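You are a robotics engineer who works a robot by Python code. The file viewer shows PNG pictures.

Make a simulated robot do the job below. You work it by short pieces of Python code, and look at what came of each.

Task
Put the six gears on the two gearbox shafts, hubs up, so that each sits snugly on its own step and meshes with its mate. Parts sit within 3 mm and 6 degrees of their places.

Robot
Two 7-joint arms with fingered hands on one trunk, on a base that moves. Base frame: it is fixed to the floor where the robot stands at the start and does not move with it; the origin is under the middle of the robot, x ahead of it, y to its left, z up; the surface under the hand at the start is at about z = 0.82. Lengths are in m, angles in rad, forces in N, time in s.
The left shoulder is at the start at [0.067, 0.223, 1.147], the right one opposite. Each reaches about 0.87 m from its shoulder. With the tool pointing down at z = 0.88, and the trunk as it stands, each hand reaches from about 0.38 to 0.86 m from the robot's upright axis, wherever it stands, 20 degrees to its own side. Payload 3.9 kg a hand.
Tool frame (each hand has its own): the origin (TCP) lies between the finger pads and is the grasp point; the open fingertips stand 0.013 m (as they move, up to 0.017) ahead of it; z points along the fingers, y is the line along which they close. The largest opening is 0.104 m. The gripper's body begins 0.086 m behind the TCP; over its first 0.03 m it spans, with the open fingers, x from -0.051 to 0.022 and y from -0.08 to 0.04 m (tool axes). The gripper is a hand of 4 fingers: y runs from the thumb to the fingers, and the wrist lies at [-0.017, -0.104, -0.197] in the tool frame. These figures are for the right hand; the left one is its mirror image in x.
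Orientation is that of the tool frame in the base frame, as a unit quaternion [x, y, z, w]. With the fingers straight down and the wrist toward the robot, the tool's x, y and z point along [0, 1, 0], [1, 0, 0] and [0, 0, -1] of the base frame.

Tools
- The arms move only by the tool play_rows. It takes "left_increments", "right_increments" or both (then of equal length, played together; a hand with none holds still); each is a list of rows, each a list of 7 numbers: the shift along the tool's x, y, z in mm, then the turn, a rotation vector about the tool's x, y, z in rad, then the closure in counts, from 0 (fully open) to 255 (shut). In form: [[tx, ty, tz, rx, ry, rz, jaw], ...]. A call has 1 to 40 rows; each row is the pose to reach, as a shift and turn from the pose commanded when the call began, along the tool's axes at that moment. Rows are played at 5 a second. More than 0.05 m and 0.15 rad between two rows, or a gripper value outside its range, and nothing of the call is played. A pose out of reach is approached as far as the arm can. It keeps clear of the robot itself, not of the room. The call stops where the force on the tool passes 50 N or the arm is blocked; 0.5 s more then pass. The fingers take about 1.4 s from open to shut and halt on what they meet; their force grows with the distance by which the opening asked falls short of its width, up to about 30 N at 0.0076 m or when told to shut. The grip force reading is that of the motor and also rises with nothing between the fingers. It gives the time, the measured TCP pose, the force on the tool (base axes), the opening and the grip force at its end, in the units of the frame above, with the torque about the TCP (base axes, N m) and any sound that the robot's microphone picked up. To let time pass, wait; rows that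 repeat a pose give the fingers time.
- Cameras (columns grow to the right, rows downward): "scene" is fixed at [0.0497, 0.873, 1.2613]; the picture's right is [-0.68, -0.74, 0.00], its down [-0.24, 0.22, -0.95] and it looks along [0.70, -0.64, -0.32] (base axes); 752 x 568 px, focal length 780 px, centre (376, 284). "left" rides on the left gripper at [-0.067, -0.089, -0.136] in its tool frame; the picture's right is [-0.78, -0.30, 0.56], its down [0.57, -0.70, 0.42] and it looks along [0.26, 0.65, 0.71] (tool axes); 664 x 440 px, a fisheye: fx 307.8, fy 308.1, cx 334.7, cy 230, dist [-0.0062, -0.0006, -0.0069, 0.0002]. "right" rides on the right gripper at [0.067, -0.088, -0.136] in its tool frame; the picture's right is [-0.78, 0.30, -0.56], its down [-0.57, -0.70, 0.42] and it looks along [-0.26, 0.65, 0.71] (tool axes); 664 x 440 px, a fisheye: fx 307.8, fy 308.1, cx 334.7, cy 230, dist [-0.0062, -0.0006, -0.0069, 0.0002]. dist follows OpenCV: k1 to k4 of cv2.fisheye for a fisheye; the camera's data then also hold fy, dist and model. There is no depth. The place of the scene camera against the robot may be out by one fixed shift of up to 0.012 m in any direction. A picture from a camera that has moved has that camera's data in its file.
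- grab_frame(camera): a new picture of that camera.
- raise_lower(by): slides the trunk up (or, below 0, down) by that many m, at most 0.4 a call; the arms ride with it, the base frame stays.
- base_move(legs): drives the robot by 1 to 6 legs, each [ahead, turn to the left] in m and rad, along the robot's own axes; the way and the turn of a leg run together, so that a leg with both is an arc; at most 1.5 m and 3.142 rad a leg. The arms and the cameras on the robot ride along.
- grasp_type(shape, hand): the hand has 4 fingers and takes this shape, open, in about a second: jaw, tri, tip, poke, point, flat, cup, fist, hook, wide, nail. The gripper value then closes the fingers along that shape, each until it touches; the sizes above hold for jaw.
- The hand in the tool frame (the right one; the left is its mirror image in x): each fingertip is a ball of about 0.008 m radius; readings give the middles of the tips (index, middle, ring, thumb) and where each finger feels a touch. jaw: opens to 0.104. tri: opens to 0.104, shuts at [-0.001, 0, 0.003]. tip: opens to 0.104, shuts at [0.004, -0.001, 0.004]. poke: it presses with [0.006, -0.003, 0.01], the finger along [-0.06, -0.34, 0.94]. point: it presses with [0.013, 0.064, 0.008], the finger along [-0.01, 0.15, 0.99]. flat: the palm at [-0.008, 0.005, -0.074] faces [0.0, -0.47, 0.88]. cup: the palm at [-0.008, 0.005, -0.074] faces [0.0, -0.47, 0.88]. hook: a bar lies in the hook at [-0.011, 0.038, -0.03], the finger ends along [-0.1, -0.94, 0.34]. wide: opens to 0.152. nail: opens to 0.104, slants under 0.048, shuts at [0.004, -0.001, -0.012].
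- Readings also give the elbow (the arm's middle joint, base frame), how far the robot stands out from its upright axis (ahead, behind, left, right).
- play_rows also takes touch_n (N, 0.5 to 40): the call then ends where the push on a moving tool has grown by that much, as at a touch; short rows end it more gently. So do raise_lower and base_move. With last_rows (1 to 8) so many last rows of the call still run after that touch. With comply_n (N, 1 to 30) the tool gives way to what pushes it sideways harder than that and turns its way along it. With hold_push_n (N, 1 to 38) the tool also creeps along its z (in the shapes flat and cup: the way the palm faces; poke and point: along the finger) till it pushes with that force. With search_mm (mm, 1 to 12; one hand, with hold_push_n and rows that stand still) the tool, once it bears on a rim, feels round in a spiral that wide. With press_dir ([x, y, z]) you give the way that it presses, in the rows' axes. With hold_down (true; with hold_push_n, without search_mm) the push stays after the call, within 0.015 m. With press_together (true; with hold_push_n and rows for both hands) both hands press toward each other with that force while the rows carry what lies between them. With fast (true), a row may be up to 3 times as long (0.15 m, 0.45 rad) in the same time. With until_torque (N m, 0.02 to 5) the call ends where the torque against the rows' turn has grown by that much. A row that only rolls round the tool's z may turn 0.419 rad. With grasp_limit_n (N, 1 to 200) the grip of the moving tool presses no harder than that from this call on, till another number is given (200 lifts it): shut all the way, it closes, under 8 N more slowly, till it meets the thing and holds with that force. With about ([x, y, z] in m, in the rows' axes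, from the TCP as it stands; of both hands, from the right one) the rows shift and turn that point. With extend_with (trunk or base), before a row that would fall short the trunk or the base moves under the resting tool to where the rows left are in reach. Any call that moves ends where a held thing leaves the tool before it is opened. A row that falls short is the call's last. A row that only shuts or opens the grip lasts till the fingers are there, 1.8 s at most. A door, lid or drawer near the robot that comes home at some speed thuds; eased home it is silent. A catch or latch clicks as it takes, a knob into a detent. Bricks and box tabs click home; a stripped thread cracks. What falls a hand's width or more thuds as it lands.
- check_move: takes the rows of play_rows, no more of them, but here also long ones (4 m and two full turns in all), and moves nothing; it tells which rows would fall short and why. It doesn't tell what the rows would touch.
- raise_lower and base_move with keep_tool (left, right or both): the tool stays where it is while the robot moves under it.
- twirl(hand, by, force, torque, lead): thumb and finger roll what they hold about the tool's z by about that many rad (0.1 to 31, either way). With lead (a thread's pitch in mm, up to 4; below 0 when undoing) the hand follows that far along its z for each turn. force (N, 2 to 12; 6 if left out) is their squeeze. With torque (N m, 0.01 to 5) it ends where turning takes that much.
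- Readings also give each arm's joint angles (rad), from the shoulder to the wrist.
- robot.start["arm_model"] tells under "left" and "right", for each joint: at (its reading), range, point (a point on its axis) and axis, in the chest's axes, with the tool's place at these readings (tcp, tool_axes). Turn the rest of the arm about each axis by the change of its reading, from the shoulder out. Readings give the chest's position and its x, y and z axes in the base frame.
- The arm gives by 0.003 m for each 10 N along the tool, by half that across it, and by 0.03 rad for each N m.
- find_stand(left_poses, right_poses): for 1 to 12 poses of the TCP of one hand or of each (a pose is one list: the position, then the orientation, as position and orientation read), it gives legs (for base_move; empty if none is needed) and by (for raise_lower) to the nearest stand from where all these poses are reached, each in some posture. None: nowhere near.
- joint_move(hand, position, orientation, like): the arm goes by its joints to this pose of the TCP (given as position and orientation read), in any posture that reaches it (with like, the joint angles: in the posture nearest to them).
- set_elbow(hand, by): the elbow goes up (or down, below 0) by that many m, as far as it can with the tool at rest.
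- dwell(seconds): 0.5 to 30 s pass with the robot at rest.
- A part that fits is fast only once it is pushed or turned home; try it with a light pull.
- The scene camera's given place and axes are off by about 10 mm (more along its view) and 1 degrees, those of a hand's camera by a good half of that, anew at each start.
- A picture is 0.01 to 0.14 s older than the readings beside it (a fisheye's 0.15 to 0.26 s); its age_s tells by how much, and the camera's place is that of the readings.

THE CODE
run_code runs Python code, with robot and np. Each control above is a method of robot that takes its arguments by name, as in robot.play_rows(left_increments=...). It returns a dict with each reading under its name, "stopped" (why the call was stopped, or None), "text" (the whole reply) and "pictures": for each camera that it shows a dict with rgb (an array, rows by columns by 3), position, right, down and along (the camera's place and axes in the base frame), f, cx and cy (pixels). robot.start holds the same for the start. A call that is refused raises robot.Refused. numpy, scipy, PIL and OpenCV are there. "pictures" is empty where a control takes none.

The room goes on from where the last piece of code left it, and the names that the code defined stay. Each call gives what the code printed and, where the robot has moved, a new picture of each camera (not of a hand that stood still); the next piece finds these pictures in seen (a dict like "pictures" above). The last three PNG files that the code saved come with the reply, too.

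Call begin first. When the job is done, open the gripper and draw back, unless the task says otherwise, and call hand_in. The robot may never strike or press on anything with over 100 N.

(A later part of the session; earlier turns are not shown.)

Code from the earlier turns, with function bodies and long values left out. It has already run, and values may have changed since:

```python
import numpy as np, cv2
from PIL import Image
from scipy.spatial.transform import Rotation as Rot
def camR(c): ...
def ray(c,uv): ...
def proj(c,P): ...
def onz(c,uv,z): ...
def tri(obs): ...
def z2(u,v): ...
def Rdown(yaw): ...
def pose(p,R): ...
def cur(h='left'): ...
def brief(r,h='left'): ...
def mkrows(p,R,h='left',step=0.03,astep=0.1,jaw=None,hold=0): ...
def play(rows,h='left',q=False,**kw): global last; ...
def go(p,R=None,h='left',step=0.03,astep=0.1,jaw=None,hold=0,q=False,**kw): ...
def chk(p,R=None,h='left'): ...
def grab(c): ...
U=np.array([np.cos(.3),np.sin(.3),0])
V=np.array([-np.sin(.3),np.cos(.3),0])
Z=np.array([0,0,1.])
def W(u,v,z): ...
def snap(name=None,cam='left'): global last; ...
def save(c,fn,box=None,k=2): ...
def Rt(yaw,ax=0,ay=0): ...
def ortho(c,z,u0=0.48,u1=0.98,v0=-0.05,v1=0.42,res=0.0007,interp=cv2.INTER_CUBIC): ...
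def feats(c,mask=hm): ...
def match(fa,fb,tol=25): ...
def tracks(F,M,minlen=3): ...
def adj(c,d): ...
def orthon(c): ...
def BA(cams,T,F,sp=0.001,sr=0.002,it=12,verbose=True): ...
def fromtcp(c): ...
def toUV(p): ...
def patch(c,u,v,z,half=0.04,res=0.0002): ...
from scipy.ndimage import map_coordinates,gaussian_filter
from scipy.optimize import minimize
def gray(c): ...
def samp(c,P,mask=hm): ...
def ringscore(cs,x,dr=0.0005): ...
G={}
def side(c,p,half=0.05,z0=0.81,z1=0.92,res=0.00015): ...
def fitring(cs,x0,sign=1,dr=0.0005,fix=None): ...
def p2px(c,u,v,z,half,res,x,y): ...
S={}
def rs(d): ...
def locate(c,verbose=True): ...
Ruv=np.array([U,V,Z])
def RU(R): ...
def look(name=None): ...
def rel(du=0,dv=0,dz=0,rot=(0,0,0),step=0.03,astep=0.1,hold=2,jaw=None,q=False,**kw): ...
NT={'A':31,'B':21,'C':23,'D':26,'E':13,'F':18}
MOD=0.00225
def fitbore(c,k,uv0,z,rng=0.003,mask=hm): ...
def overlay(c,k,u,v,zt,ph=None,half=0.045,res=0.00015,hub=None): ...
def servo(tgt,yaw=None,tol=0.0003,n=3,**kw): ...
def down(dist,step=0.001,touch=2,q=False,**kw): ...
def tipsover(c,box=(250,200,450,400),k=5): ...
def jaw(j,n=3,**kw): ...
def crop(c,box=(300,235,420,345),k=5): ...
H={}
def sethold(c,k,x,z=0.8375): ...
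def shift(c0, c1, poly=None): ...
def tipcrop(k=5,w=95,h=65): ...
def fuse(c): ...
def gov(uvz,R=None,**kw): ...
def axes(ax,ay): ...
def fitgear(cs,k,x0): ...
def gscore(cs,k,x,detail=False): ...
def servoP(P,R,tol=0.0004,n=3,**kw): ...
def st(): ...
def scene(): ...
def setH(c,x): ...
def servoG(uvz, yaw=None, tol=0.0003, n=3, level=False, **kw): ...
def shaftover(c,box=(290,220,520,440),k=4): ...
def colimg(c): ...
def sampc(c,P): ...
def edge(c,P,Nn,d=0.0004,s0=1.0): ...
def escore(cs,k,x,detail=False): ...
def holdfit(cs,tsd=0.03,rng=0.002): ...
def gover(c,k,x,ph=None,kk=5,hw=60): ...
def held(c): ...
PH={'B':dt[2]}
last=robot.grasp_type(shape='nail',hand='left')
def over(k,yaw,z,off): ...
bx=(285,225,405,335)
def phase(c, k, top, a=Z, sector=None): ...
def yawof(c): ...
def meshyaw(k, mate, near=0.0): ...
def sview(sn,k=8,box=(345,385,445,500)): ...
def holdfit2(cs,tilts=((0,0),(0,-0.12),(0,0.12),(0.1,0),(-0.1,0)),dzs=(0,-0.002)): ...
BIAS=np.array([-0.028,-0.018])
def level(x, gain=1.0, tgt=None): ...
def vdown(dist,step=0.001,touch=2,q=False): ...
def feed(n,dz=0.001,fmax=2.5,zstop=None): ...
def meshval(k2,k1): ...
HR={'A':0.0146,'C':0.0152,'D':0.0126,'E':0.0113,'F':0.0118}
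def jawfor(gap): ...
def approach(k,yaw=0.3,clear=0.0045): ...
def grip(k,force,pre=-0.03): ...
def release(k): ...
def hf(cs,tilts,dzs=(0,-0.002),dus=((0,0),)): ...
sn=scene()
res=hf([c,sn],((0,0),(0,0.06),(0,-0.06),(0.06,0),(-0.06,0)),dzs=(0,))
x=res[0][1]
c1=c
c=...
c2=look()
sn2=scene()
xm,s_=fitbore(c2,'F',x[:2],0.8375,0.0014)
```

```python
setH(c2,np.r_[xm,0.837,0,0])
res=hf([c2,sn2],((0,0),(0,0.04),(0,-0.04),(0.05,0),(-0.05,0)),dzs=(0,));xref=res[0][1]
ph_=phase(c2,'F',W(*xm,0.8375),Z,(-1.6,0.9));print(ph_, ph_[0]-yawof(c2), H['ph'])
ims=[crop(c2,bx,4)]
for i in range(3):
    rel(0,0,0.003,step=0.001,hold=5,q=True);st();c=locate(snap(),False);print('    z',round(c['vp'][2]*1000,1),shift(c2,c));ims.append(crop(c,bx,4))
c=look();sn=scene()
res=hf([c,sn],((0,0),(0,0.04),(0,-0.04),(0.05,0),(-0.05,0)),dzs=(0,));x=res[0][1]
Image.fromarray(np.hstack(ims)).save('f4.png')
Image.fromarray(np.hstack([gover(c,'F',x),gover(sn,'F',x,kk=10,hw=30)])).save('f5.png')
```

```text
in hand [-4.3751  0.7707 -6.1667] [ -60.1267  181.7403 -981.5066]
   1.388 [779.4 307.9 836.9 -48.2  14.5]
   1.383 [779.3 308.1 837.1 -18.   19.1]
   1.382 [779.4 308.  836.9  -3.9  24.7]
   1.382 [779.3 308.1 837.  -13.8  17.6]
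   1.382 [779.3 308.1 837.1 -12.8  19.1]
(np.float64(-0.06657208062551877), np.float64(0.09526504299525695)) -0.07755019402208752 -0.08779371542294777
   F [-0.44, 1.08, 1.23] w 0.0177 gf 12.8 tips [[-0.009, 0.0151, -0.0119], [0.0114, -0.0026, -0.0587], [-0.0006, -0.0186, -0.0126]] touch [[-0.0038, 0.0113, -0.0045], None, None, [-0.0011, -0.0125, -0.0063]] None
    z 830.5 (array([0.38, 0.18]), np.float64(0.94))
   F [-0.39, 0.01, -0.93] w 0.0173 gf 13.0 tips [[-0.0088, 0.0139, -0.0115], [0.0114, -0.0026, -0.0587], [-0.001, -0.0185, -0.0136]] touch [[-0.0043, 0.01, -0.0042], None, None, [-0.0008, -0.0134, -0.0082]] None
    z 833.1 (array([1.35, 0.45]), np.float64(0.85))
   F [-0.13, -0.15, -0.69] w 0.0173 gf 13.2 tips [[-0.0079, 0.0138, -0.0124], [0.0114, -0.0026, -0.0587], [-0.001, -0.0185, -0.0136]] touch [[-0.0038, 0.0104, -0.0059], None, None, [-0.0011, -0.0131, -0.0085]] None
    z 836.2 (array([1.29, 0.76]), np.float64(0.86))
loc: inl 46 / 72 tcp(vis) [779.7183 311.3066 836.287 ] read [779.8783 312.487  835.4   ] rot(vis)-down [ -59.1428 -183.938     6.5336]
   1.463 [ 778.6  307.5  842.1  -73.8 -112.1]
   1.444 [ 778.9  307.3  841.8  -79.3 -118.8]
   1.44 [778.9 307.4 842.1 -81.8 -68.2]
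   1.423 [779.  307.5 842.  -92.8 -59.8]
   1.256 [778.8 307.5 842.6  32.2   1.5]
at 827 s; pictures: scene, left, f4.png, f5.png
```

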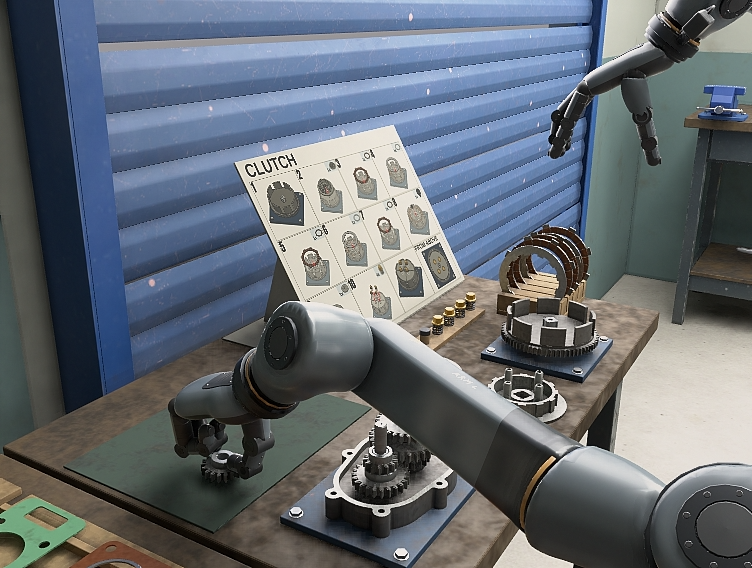

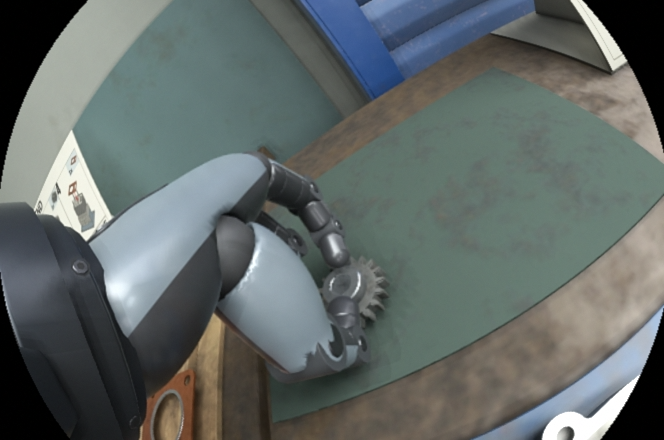

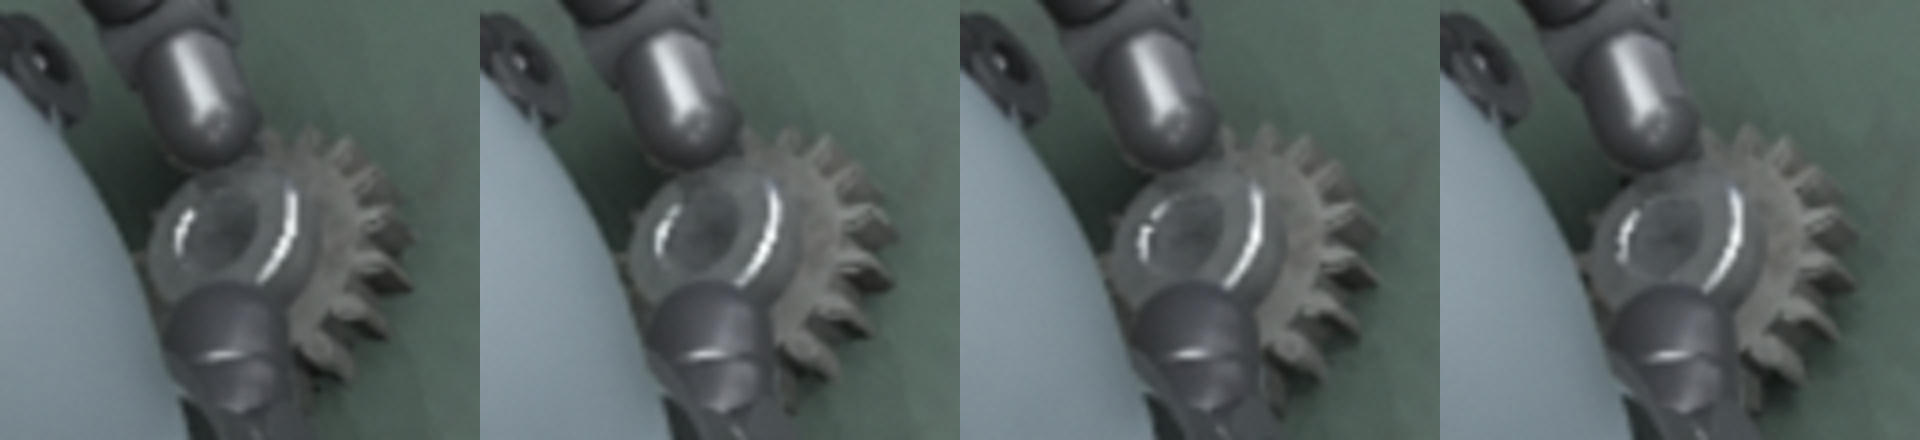

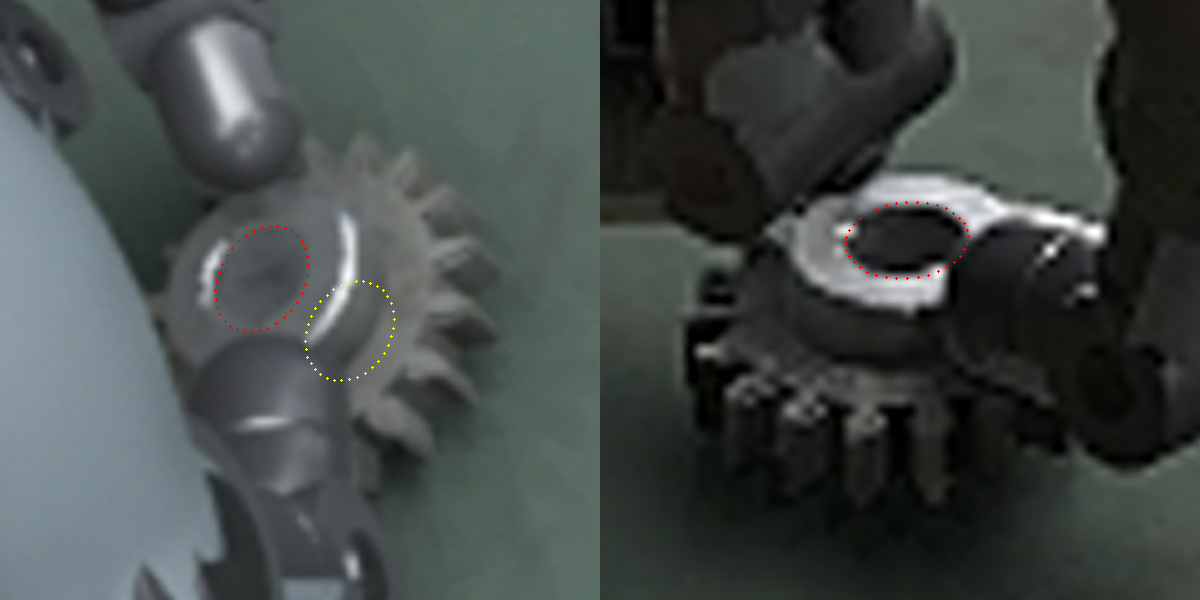

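```python
from scipy.ndimage import distance_transform_edt
def gearcloud(k,ph):
    N=NT[k];rp=MOD*N/2;P=[]
    t=np.linspace(0,2*np.pi,1440,endpoint=False)
    d=np.abs(((t-ph)*N/(2*np.pi)+0.5)%1-0.5)*2*np.pi/N   # angle from tooth centre
    rr=np.linspace(rp-1.25*MOD,rp+MOD,30);half=np.interp(rr,[rp-1.25*MOD,rp-0.5*MOD,rp,rp+MOD],[0.0015,0.0016,0.0014,0.0005])/rr
    dirs=np.cos(t)[:,None]*U+np.sin(t)[:,None]*V
    for r_ in np.arange(G[k][3],HR[k],0.0002): P.append(dirs*r_)
    for z in np.arange(0,0.008,0.0002): P.append(dirs*HR[k]-Z*z)
    for z in np.arange(0,0.017,0.0003): P.append(dirs*G[k][3]-Z*z)
    for r_ in np.arange(HR[k],rr[0],0.0002): P.append(dirs*r_-Z*0.008)
    for z in np.arange(0.008,0.0171,0.0003):
        P.append(dirs*rr[0]-Z*z)
        for r_,h_ in zip(rr,half): P.append(dirs[d<h_]*r_-Z*z)
    return np.vstack(P)
def chan(c):
    r=c['rgb'].astype(float);g=np.log(r.mean(2)+25);gr=(r[...,1]-r[...,0])/(r.mean(2)+25)
    g=np.minimum(g,np.log(150))
    return gaussian_filter(g,0.6)-gaussian_filter(g,2.5),gaussian_filter(gr,0.8)-gaussian_filter(gr,4)
def reft(c,top,cloud,keep,grow=2):
    P=top+cloud;p=proj(c,P);dep=np.linalg.norm(P-c['position'],axis=1);ij=p.round().astype(int)
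    h,w=c['rgb'].shape[:2];zb=np.full((h,w),9.);o=np.argsort(-dep);idx=np.full((h,w),-1);idx[ij[o,1],ij[o,0]]=o
    dist,(ny,nx)=distance_transform_edt(idx<0,return_indices=True)
    m=(dist<=grow)&keep;yy,xx=np.nonzero(m);I=idx[ny[yy,xx],nx[yy,xx]]
    return dict(P=cloud[I],off=np.c_[xx,yy]-p[I],v=[a[yy,xx] for a in chan(c)],m=m)
def track(refs,cs,x0,wg=1.0):
    chs=[chan(c) for c in cs];sc_=np.array([1000,1000,1000,50,50,50])
    def f(x,det=False):
        x=x/sc_;R=Rot.from_rotvec(Ruv.T@x[3:]).as_matrix();o=[]
        for rf,c,ch in zip(refs,cs,chs):
            p=proj(c,W(*x[:3])+rf['P']@R.T)+rf['off']
            for a,v in zip(ch,rf['v']): o.append(np.corrcoef(map_coordinates(a,[p[:,1],p[:,0]],order=1),v)[0,1])
        return np.round(o,2) if det else -(sum(o[::2])+wg*sum(o[1::2]))
    x=np.array(x0)*sc_
    for rep in range(2): x=minimize(f,x,method='Nelder-Mead',options=dict(initial_simplex=np.vstack([x,x+np.eye(6)*0.7]),xatol=0.02,fatol=1e-4)).x
    return x/sc_,f(x,True)
topref=W(0.7793,0.3080,0.8371)
cloud=gearcloud('F',ph_[0]-0.012)
def polymask(c,polys,ctr,hw,kk):
    m=np.ones(c['rgb'].shape[:2],np.uint8);o=proj(c,ctr-0.008*Z)[0].astype(int)-hw
    for p in polys: cv2.fillPoly(m,[(np.array(p)/kk+o).round().astype(np.int32)],0)
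    return m>0
ct=W(*xm,0.8375)
kh=polymask(c2,[[(150,0),(330,0),(325,160),(260,205),(150,205)],[(170,400),(200,335),(270,318),(340,345),(365,420),(395,520),(395,600),(170,600)],[(0,0),(60,0),(200,360),(230,600),(0,600)]],ct,60,5)
ks=polymask(sn2,[[(0,0),(330,0),(290,180),(190,240),(160,290),(0,290)],[(330,300),(360,225),(420,200),(600,200),(600,600),(420,600),(420,420),(330,380)]],ct,30,10)
refs=[reft(c2,topref,cloud,kh),reft(sn2,topref,cloud,ks)]
def showm(c,rf,hw,kk):
    o=proj(c,ct-0.008*Z)[0].astype(int)-hw;im=c['rgb'].copy();im[~rf['m']]//=2
    return cv2.resize(im[o[1]:o[1]+2*hw,o[0]:o[0]+2*hw],None,fx=kk,fy=kk,interpolation=cv2.INTER_NEAREST)
Image.fromarray(np.hstack([showm(c2,refs[0],60,5),showm(sn2,refs[1],30,10)])).save('f6.png')
for t0 in ((0,0),(-0.06,-0.08),(0.04,-0.04),(-0.04,0.04)):
    for wg in (1,3):
        xx,q_=track(refs,[c,sn],[0.779,0.3075,0.8421,*t0,0],wg);print((xx*1000).round(1),q_)
```

```text
[778.6 307.5 842.6  -1.6 -62.4  17.8] [0.89 0.91 0.87 0.62]
[778.6 307.5 842.6  -2.2 -66.1  17. ] [0.89 0.91 0.87 0.62]
[778.6 307.5 842.6  -1.9 -62.3  17.6] [0.89 0.91 0.87 0.62]
[778.6 307.5 842.6  -2.4 -66.3  17. ] [0.89 0.91 0.87 0.62]
[778.6 307.5 842.6  -1.5 -62.5  17.8] [0.89 0.91 0.87 0.62]
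[778.6 307.5 842.6  -2.4 -66.   17.1] [0.89 0.91 0.87 0.62]
[778.6 307.5 842.6  -1.7 -62.4  17.7] [0.89 0.91 0.87 0.62]
[778.6 307.5 842.6  -2.3 -66.2  17.1] [0.89 0.91 0.87 0.62]
at 827 s; pictures: f6.png
```

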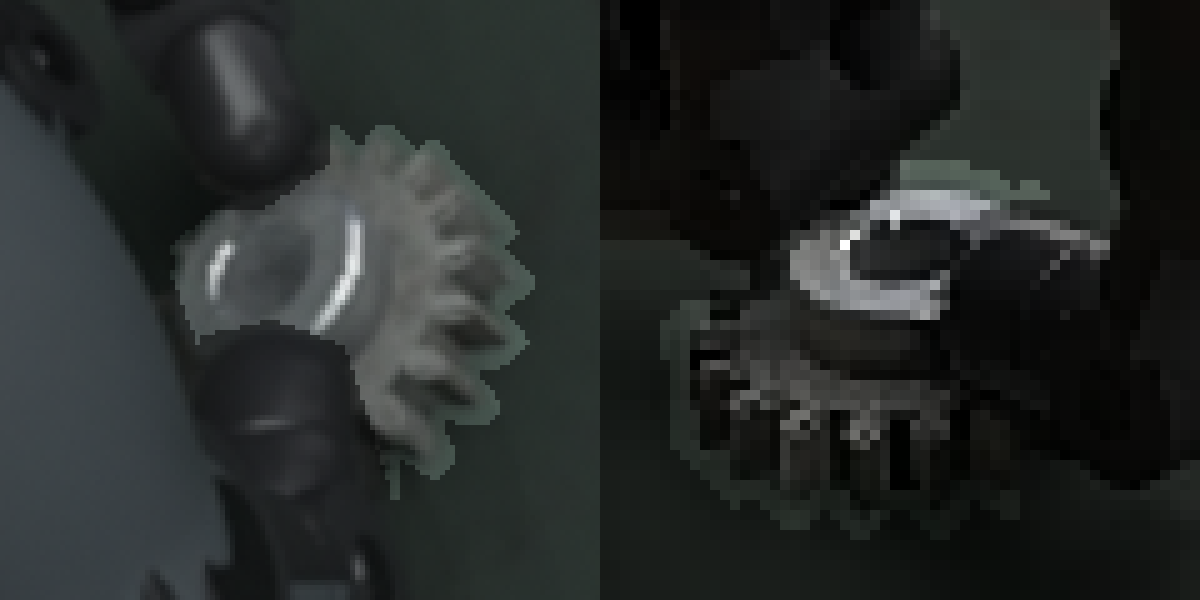

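```python
xx,q_=track(refs,[c,sn],[0.779,0.3075,0.8421,0,-0.06,0],2)
phref=ph_[0]-0.012
setH(c,xx[:5]);H['ph']=phref+xx[5]-yawof(c)
rel(0,0,0.002,step=0.001,hold=1,q=True);H['ref']=look()
level(xx)
c=look();sn=scene();t,b,a=held(c)
xx,q_=track(refs,[c,sn],[*t,-a[1],a[0],0.017],2);print((xx*1000).round(1),q_,t,shift(H['ref'],c))
setH(c,xx[:5]);H['ph']=phref+xx[5]-yawof(c);print(H['ph'],yawof(c),meshyaw('F','D'))
Image.fromarray(np.hstack([gover(c,'F',xx[:5],phref+xx[5]),gover(sn,'F',xx[:5],phref+xx[5],kk=10,hw=30)])).save('f5.png')
```

```text
in hand [-4.2032 -0.004  -6.2074] [ -56.9077  118.9232 -991.2713]
loc: inl 47 / 74 tcp(vis) [780.0307 311.3235 837.8742] read [780.2495 309.9646 838.6   ] rot(vis)-down [ -59.0384 -183.2383    5.7498]
   F [0.07, 0.08, -1.0] w 0.0173 gf 12.7 tips [[-0.0079, 0.0138, -0.0124], [0.0114, -0.0026, -0.0587], [-0.001, -0.0185, -0.0136]] touch [[-0.0046, 0.0105, -0.0048], None, None, [-0.0005, -0.0133, -0.0082]] None
loc: inl 48 / 74 tcp(vis) [779.6708 311.4584 838.4195] read [779.8674 310.0828 837.8   ] rot(vis)-down [ -61.0077 -119.1847    8.3172]
[778.8 307.7 844.8  -2.1  -6.9  20.9] [0.9  0.88 0.86 0.58] [0.7789 0.3076 0.8448] (array([-0.01,  0.01]), np.float64(0.98))
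in hand [-4.161  -0.1087 -6.2032] [ -59.2071  111.7853 -991.967 ]
-0.0696825111417874 0.012007451793497511 -0.1200860205479106
at 830 s; pictures: scene, left, f5.png
```

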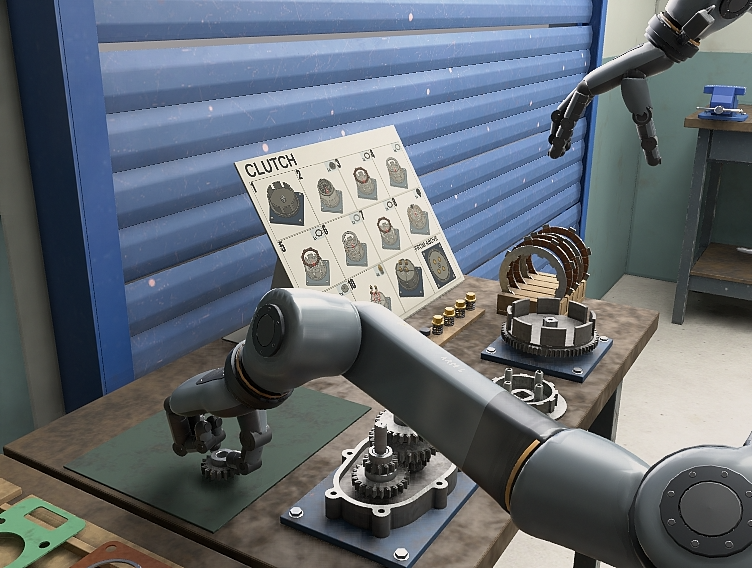

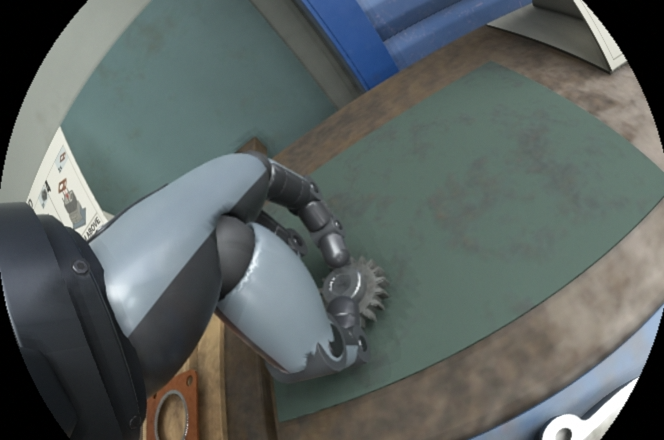

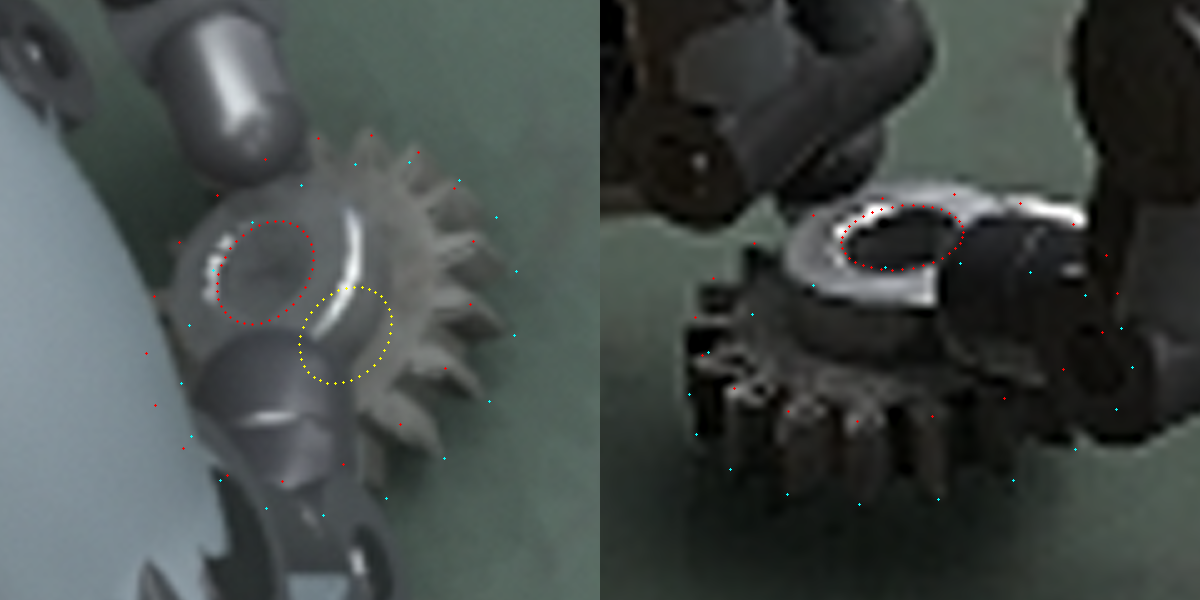

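```python
yw=meshyaw('F','D');c1=c
rel(0,0,0,rot=(0,0,yw-yawof(c)),astep=0.025,hold=2,q=True);c=locate(snap(),False);print('yawed',shift(c1,c),yawof(c))
rel(-0.03,-0.005,0.002,step=0.005,hold=1,q=True);c=locate(snap(),False);s0=shift(c1,c);print(s0);st()
if np.hypot(*s0[0])<1.2:
    b=held(c)[1]
    rel(0,0,0.922-b[2],step=0.005,hold=1,q=True);c=locate(snap(),False);s0=shift(c1,c);print(s0);st()
    b=held(c)[1]
    rel(0.6133-b[0],0.2725-b[1],0.922-b[2],step=0.005,hold=3,q=True);c=look();print(shift(c1,c));st();print(held(c))
    sn=scene()
    Image.fromarray(shaftover(c)).save('f7.png')
```

```text
yawed (array([ 0.03, -0.01]), np.float64(0.97)) -0.12515769586731984
(array([-0.2 ,  0.26]), np.float64(0.75))
   F None w 0.0173 gf 12.9 tips [[-0.0079, 0.0138, -0.0124], [0.0114, -0.0026, -0.0587], [-0.001, -0.0185, -0.0136]] touch [[-0.0041, 0.0098, -0.0051], None, None, [-0.001, -0.0131, -0.0082]] None
(array([-0.17,  0.32]), np.float64(0.71))
   F None w 0.0173 gf 13.0 tips [[-0.0079, 0.0138, -0.0124], [0.0114, -0.0026, -0.0587], [-0.001, -0.0185, -0.0136]] touch [[-0.0045, 0.0097, -0.0049], None, None, [-0.0012, -0.0134, -0.0073]] None
loc: inl 204 / 237 tcp(vis) [614.7456 275.7628 936.5166] read [614.6724 276.1874 936.7   ] rot(vis)-down [ -66.2253 -113.7604 -128.6078]
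(array([-0.43,  0.44]), np.float64(0.66))
   F [-0.14, -0.19, -0.89] w 0.0172 gf 12.7 tips [[-0.0079, 0.0138, -0.0124], [0.0114, -0.0026, -0.0587], [-0.0002, -0.0186, -0.0136]] touch [[-0.0032, 0.01, -0.0041], None, None, [-0.0004, -0.0123, -0.0083]] None
(array([0.6134, 0.2721, 0.9429]), array([0.6135, 0.2721, 0.9259]), array([-0.0057,  0.0001,  1.    ]))
at 844 s; pictures: scene, left, f7.png
```

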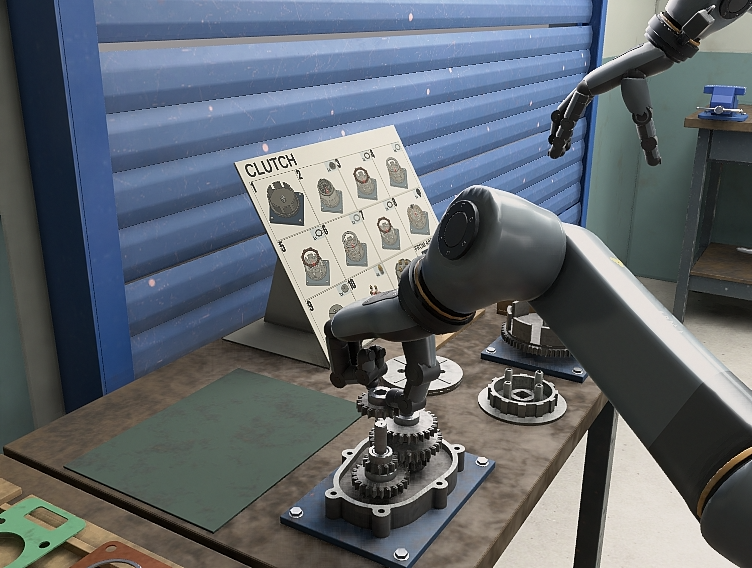

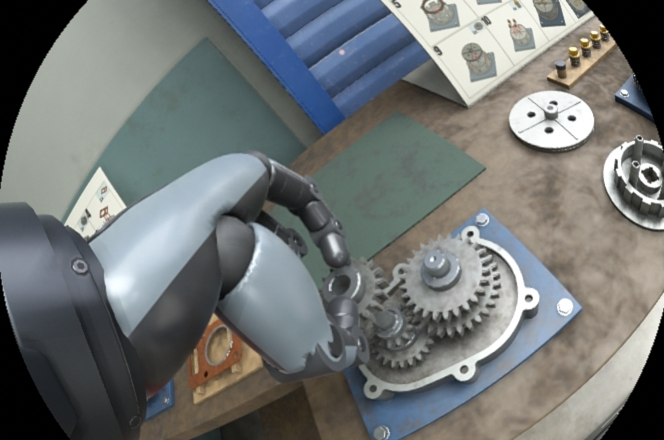

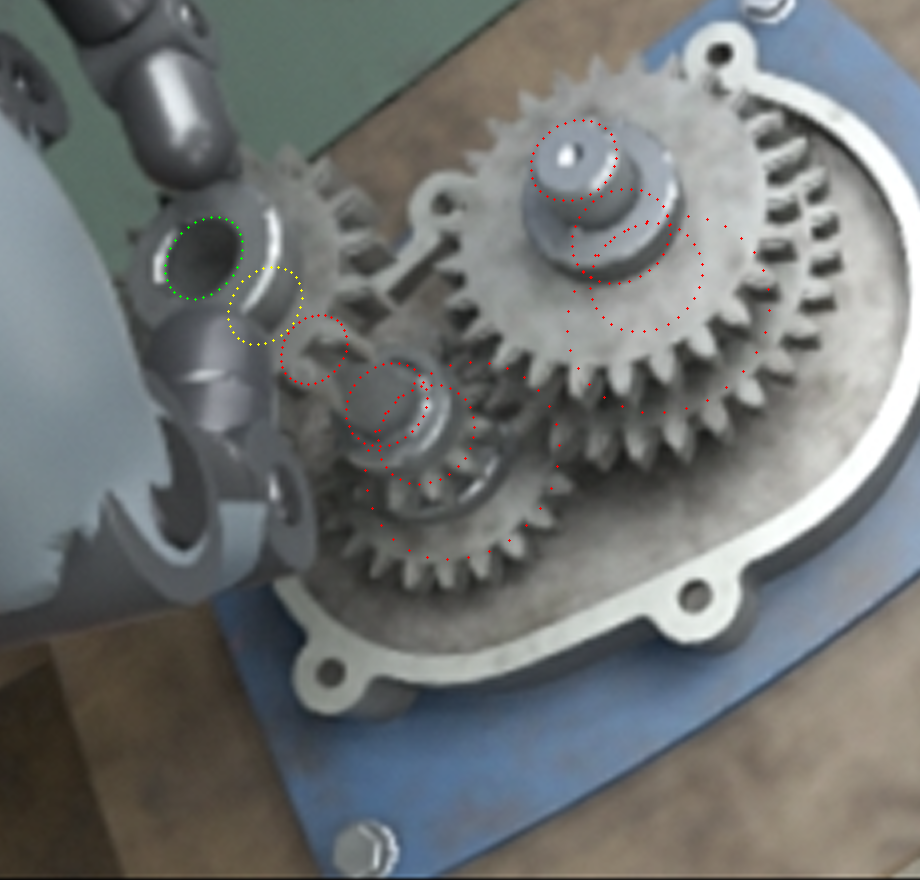

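```python
c=servoG([0.6133,0.2725,0.9140],tol=0.0003);sn=scene();t,b,a=held(c)
rot0=H['ph']+yawof(c)-phref
xx,q_=track(refs,[c,sn],[*t,-a[1],a[0],rot0],0.3);print('track',(xx*1000).round(1),q_,'held',t*1000,rot0)
xh,q_=track(refs[:1],[c],[*t,-a[1],a[0],rot0],0.3);print('track hand only',(xh*1000).round(1),q_)
res=hf([c,sn],((0,0),(0,0.04),(0,-0.04),(0.05,0),(-0.05,0)),dzs=(0,));x=res[0][1]
print('D phase',phase(c,'D',W(*S['S2'][:2],0.898)),PH['D'],'F',phase(c,'F',W(*t),Z,(-1.6,0.9)),H['ph']+yawof(c))
Image.fromarray(np.hstack([gover(c,'F',xx[:5],phref+xx[5]),gover(sn,'F',xx[:5],phref+xx[5],kk=10,hw=30)])).save('f5.png')
Image.fromarray(sview(sn,8,(350,385,450,500))).save('f8.png')
```

```text
loc: inl 201 / 223 tcp(vis) [614.6007 276.4572 924.6595] read [615.7075 275.1345 924.5   ] rot(vis)-down [ -64.9879 -113.6414 -128.9596]
   gear bottom [613.3652 272.819  914.0358] axis [ -5.622   -1.1627 999.9835]
track [ 613.8  273.2  930.4    4.3    3.7 -134.7] [0.76 0.13 0.73 0.1 ] held [613.2696 272.7992 931.0355] -0.11685836036527084
track hand only [ 614.5  273.3  929.6   10.6   -5.9 -141.1] [0.76 0.13]
   1.724 [613.9 272.9 929.9 -36.9  12. ]
   1.723 [613.9 272.9 929.9 -41.2  13.1]
   1.713 [613.6 273.1 930.  -31.8   4. ]
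   1.713 [613.9 272.9 929.8 -49.5  17.6]
   1.655 [614.5 273.5 930.   54.   23.6]
D phase (np.float64(-0.04550096071412059), np.float64(0.1535852730301702)) -0.04071863536927944 F (np.float64(0.14280134257601426), np.float64(0.10502065750365853)) -0.1954304409907896
at 846 s; pictures: scene, left, f5.png, f8.png
```

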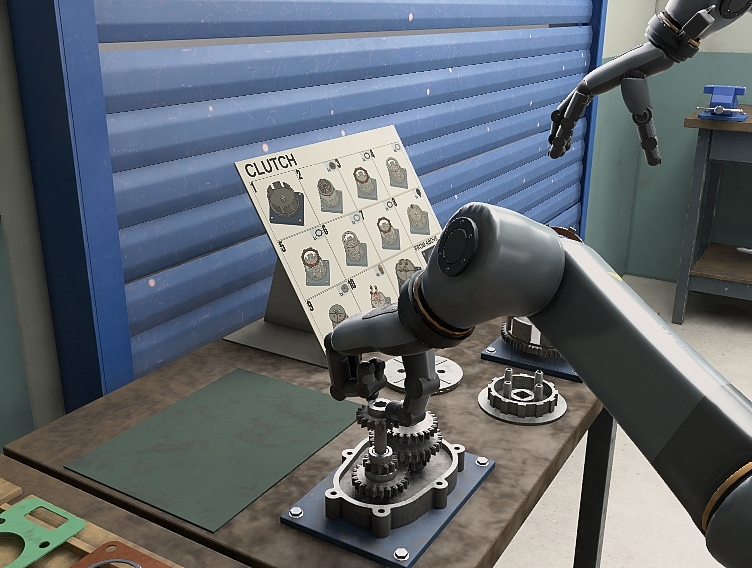

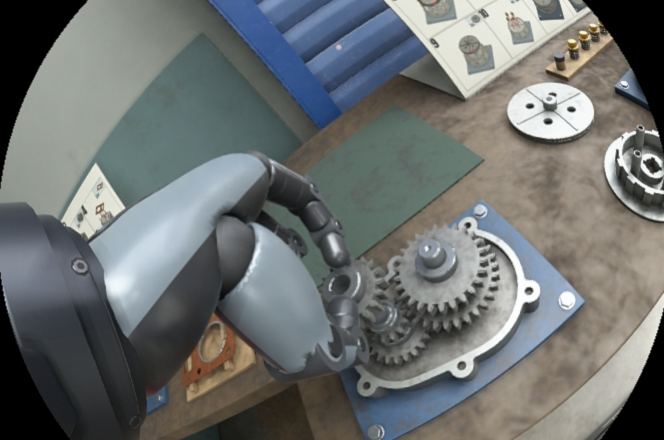

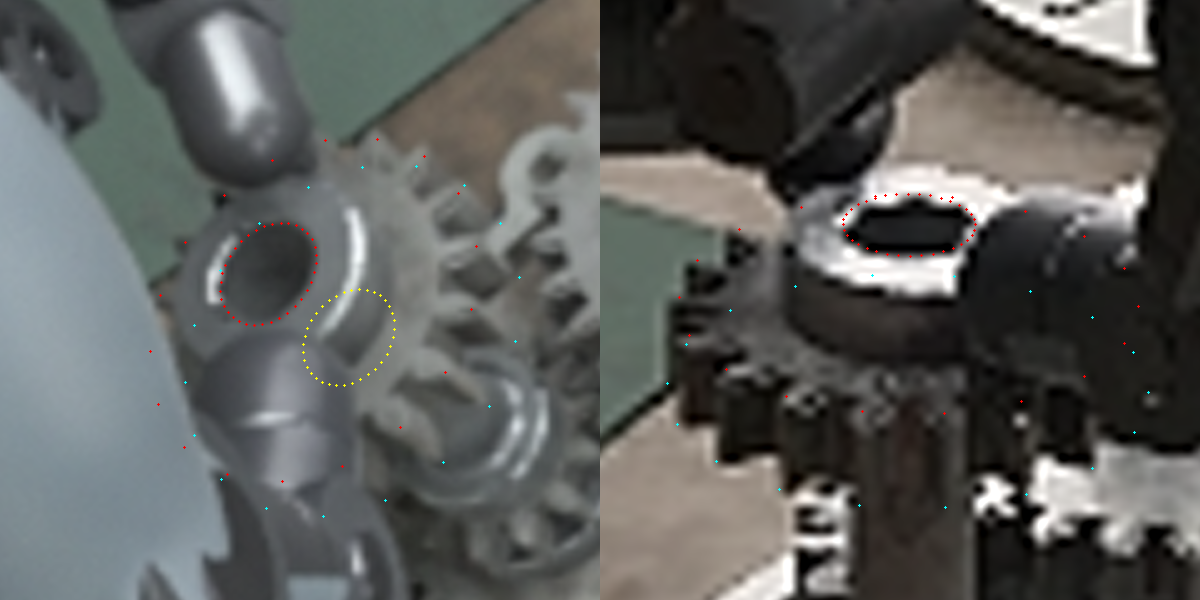

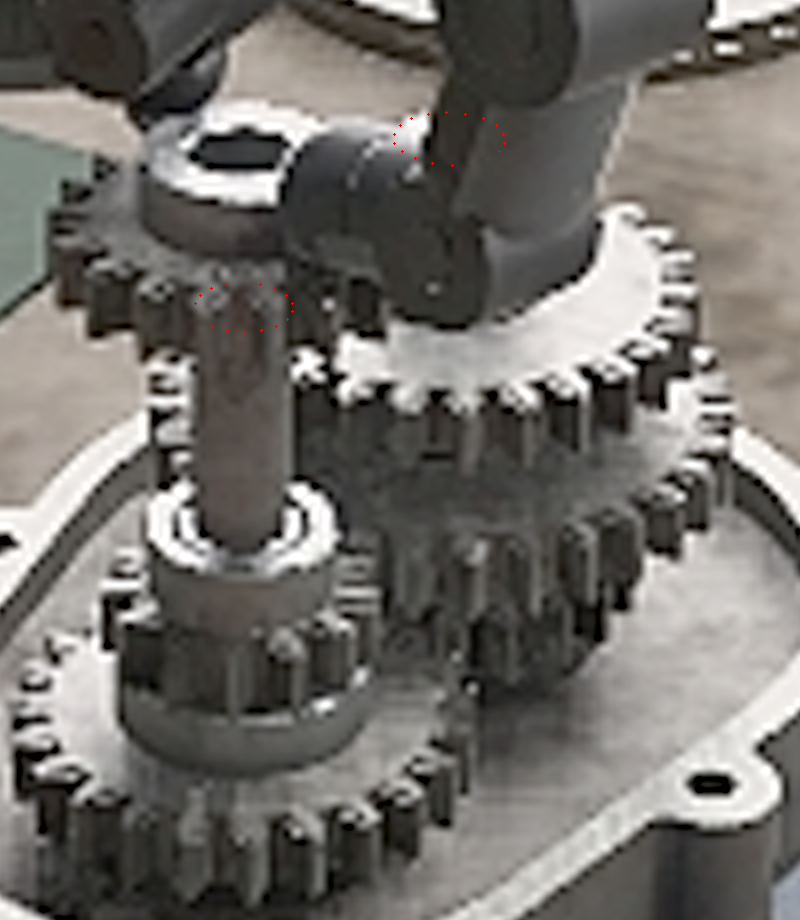

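```python
xa=np.array([0.61385,0.2730,0.9300,0.0,0.010])
setH(c,xa);H['ph']=-0.212-yawof(c);PH['D']=-0.043
yw=meshyaw('F','D');print(yw,yawof(c))
t,b,a=held(c);p=toUV(c['vp'])[0];rot=np.array([a[1],-a[0],yw-yawof(c)]);d=Rot.from_rotvec(rot).apply(p-b)+b-p
rel(*d,rot=rot,astep=0.02,hold=3,q=True)
c=servoG([0.6133,0.2725,0.9125],tol=0.00025);print(yawof(c),shift(H['ref'],c))
c=feed(12,fmax=1.0)
sn=scene();Image.fromarray(np.hstack([sview(sn,6,(350,385,450,500)),cv2.resize(crop(c,bx,6),(753,690))])).save('f8.png')
```

```text
in hand [-3.8264  0.3168 -5.1278] [ -55.9938  127.0282 -990.3174]
-0.10022115707210497 -0.1257479298490022
loc: inl 194 / 216 tcp(vis) [614.4244 276.0963 924.4111] read [615.4662 276.0465 923.7   ] rot(vis)-down [ -66.7184 -125.6672 -105.3333]
   gear bottom [613.7158 272.5752 912.7567] axis [ -1.1071   3.9261 999.9917]
-0.10161877198074037 (array([-0.01,  0.04]), np.float64(0.99))
F [-0.2  0.  -1.1] bot [613.4 272.4 911.1] T [0.0, 0.02, 0.01] w 0.0173 None
F [ 0.1  0.2 -0.8] bot [613.7 272.5 910.7] T [-0.01, 0.03, 0.0] w 0.0173 None
F [ 0.3 -0.2 -0.8] bot [613.9 272.5 909.2] T [0.0, 0.0, -0.02] w 0.0173 None
F [ 0.1  0.1 -0.9] bot [613.5 272.1 908.1] T [0.02, 0.0, 0.02] w 0.0173 None
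F [ 0.1 -0.  -1. ] bot [613.7 272.1 907.7] T [0.01, 0.0, 0.02] w 0.0173 None
F [ 0.  -0.3 -0.9] bot [613.4 273.1 905.9] T [0.0, 0.01, -0.01] w 0.0175 None
F [ 0.3 -0.3 -1.1] bot [613.2 272.5 905.1] T [0.03, 0.01, -0.03] w 0.0171 None
F [-0.1 -0.2 -0.8] bot [613.6 272.6 904.6] T [-0.02, 0.03, -0.02] w 0.0172 None
F [-0.1 -0.5 -0.9] bot [613.8 272.5 904.2] T [0.05, 0.0, 0.01] w 0.0164 None
F [-0.7 -0.7 -0.5] bot [613.8 272.5 902.6] T [0.0, 0.0, -0.02] w 0.0164 None
F [ 0.3 -0.1 -1. ] bot [613.2 272.1 901. ] T [-0.01, 0.02, 0.0] w 0.0164 None
F [-0.  -0.  -0.9] bot [613.6 272.4 900.5] T [0.0, 0.0, -0.01] w 0.0165 None
at 863 s; pictures: scene, left, f8.png
```

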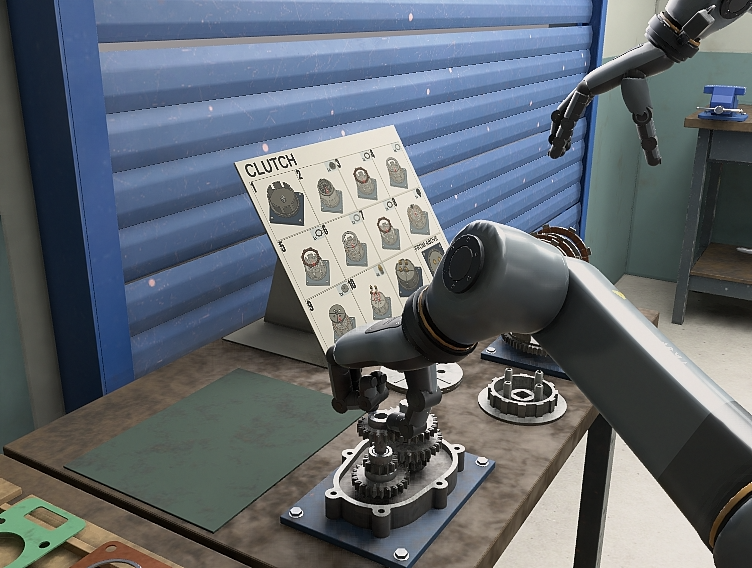

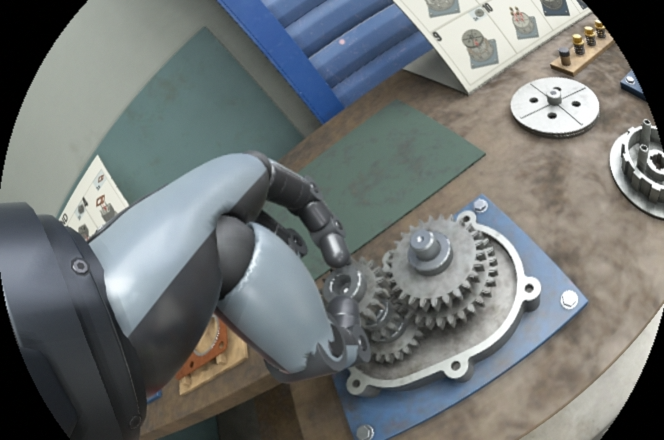

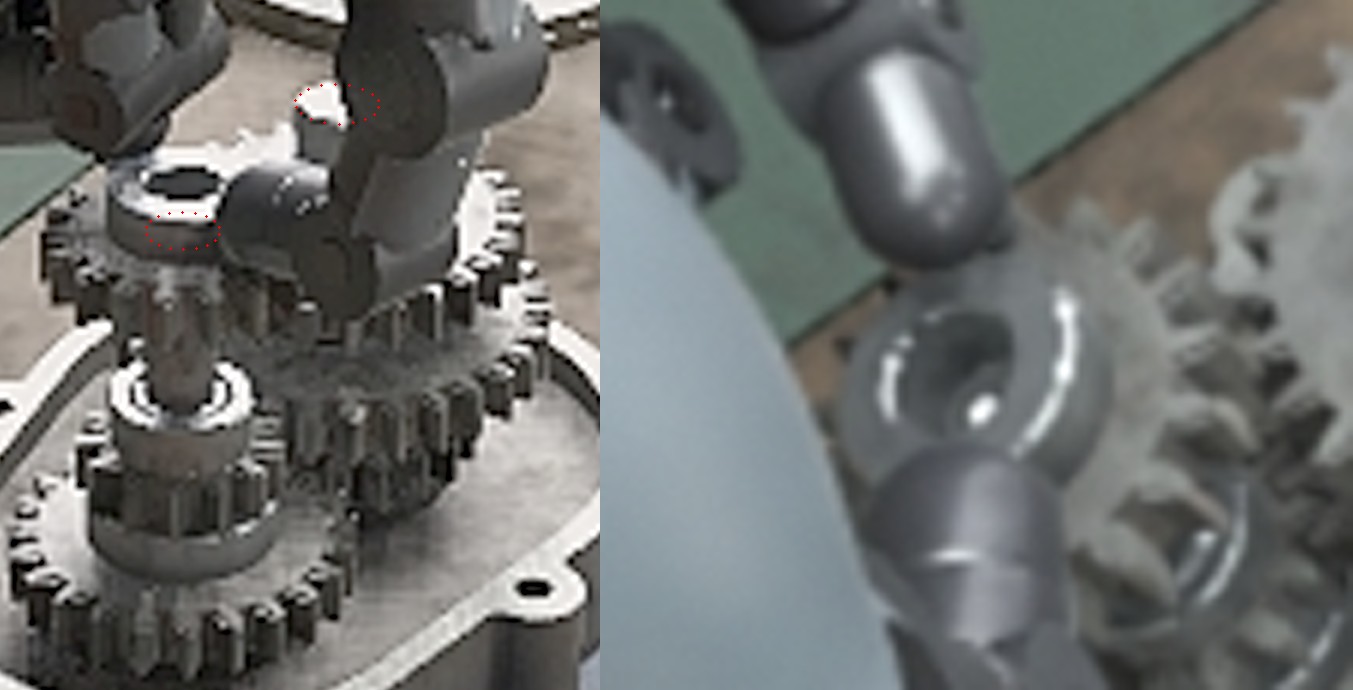

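```python
print(shift(H['ref'],c));st()
c=feed(9,fmax=1.5,zstop=0.8935)
sn=scene();t,b,a=held(c);print(shift(H['ref'],c));st()
xx,q_=track(refs,[c,sn],[*t,-a[1],a[0],H['ph']+yawof(c)-phref],0.1);print('track',(xx*1000).round(1),q_,'held',t*1000,'ph',phref+xx[5])
pd=phase(c,'D',W(*S['S2'][:2],0.898));pf=phase(c,'F',W(*xx[:3]),Z,(-1.6,0.9));print(pd,pf)
PH['F']=phref+xx[5];print('mesh',meshval('D','F'))
Image.fromarray(np.hstack([sview(sn,6,(350,385,450,500)),cv2.resize(crop(c,(310,215,470,350),6),(818,690))])).save('f9.png')
```

```text
(array([ 0.47, -0.39]), np.float64(0.7))
   F [0.0, -0.05, -0.93] w 0.0165 gf 12.9 tips [[-0.0081, 0.0152, -0.0113], [0.0114, -0.0026, -0.0587], [-0.0005, -0.019, -0.0127]] touch [[-0.0037, 0.0105, -0.0049], None, None, [-0.0012, -0.0131, -0.0073]] None
F [ 0.1 -0.1 -0.7] bot [613.8 272.4 898.9] T [-0.01, 0.04, 0.0] w 0.0165 None
F [ 0.1  0.3 -1. ] bot [613.9 272.6 898.5] T [-0.05, -0.02, -0.01] w 0.0165 None
F [-0.5  0.1 -0.9] bot [614.  272.6 897. ] T [-0.01, 0.04, 0.0] w 0.0165 None
F [-0.1 -1.3 -0.6] bot [613.9 272.8 896.8] T [0.02, -0.01, 0.02] w 0.0164 None
F [-0.  -0.4 -1. ] bot [613.7 272.7 895. ] T [-0.01, -0.01, 0.02] w 0.0163 None
F [-0.3  0.1 -0.7] bot [613.9 272.7 894.5] T [0.02, 0.02, -0.01] w 0.0163 None
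F [ 0.1 -0.1 -1. ] bot [613.9 272.5 893.8] T [-0.01, -0.05, -0.01] w 0.0163 None
F [ 0.  -0.3 -0.9] bot [614.  272.6 892.4] T [0.0, -0.01, 0.03] w 0.0163 None
(array([0.31, 0.06]), np.float64(0.33))
   F [0.14, -0.29, -0.87] w 0.0163 gf 12.4 tips [[-0.0081, 0.0137, -0.0124], [0.0114, -0.0026, -0.0587], [-0.0008, -0.0192, -0.0129]] touch [[-0.0033, 0.0102, -0.0052], None, None, [-0.0007, -0.0129, -0.0071]] None
track [613.4 273.2 909.5  24.9 -30.3 -77.8] [0.61 0.01 0.59 0.1 ] held [613.94   272.6972 909.3767] ph -0.15632740591018524
(np.float64(-0.04810440995986762), np.float64(0.1450209609302982)) (np.float64(-0.15011435255841687), np.float64(0.10673008888812455))
mesh 0.413638583440715
at 872 s; pictures: scene, left, f9.png
```

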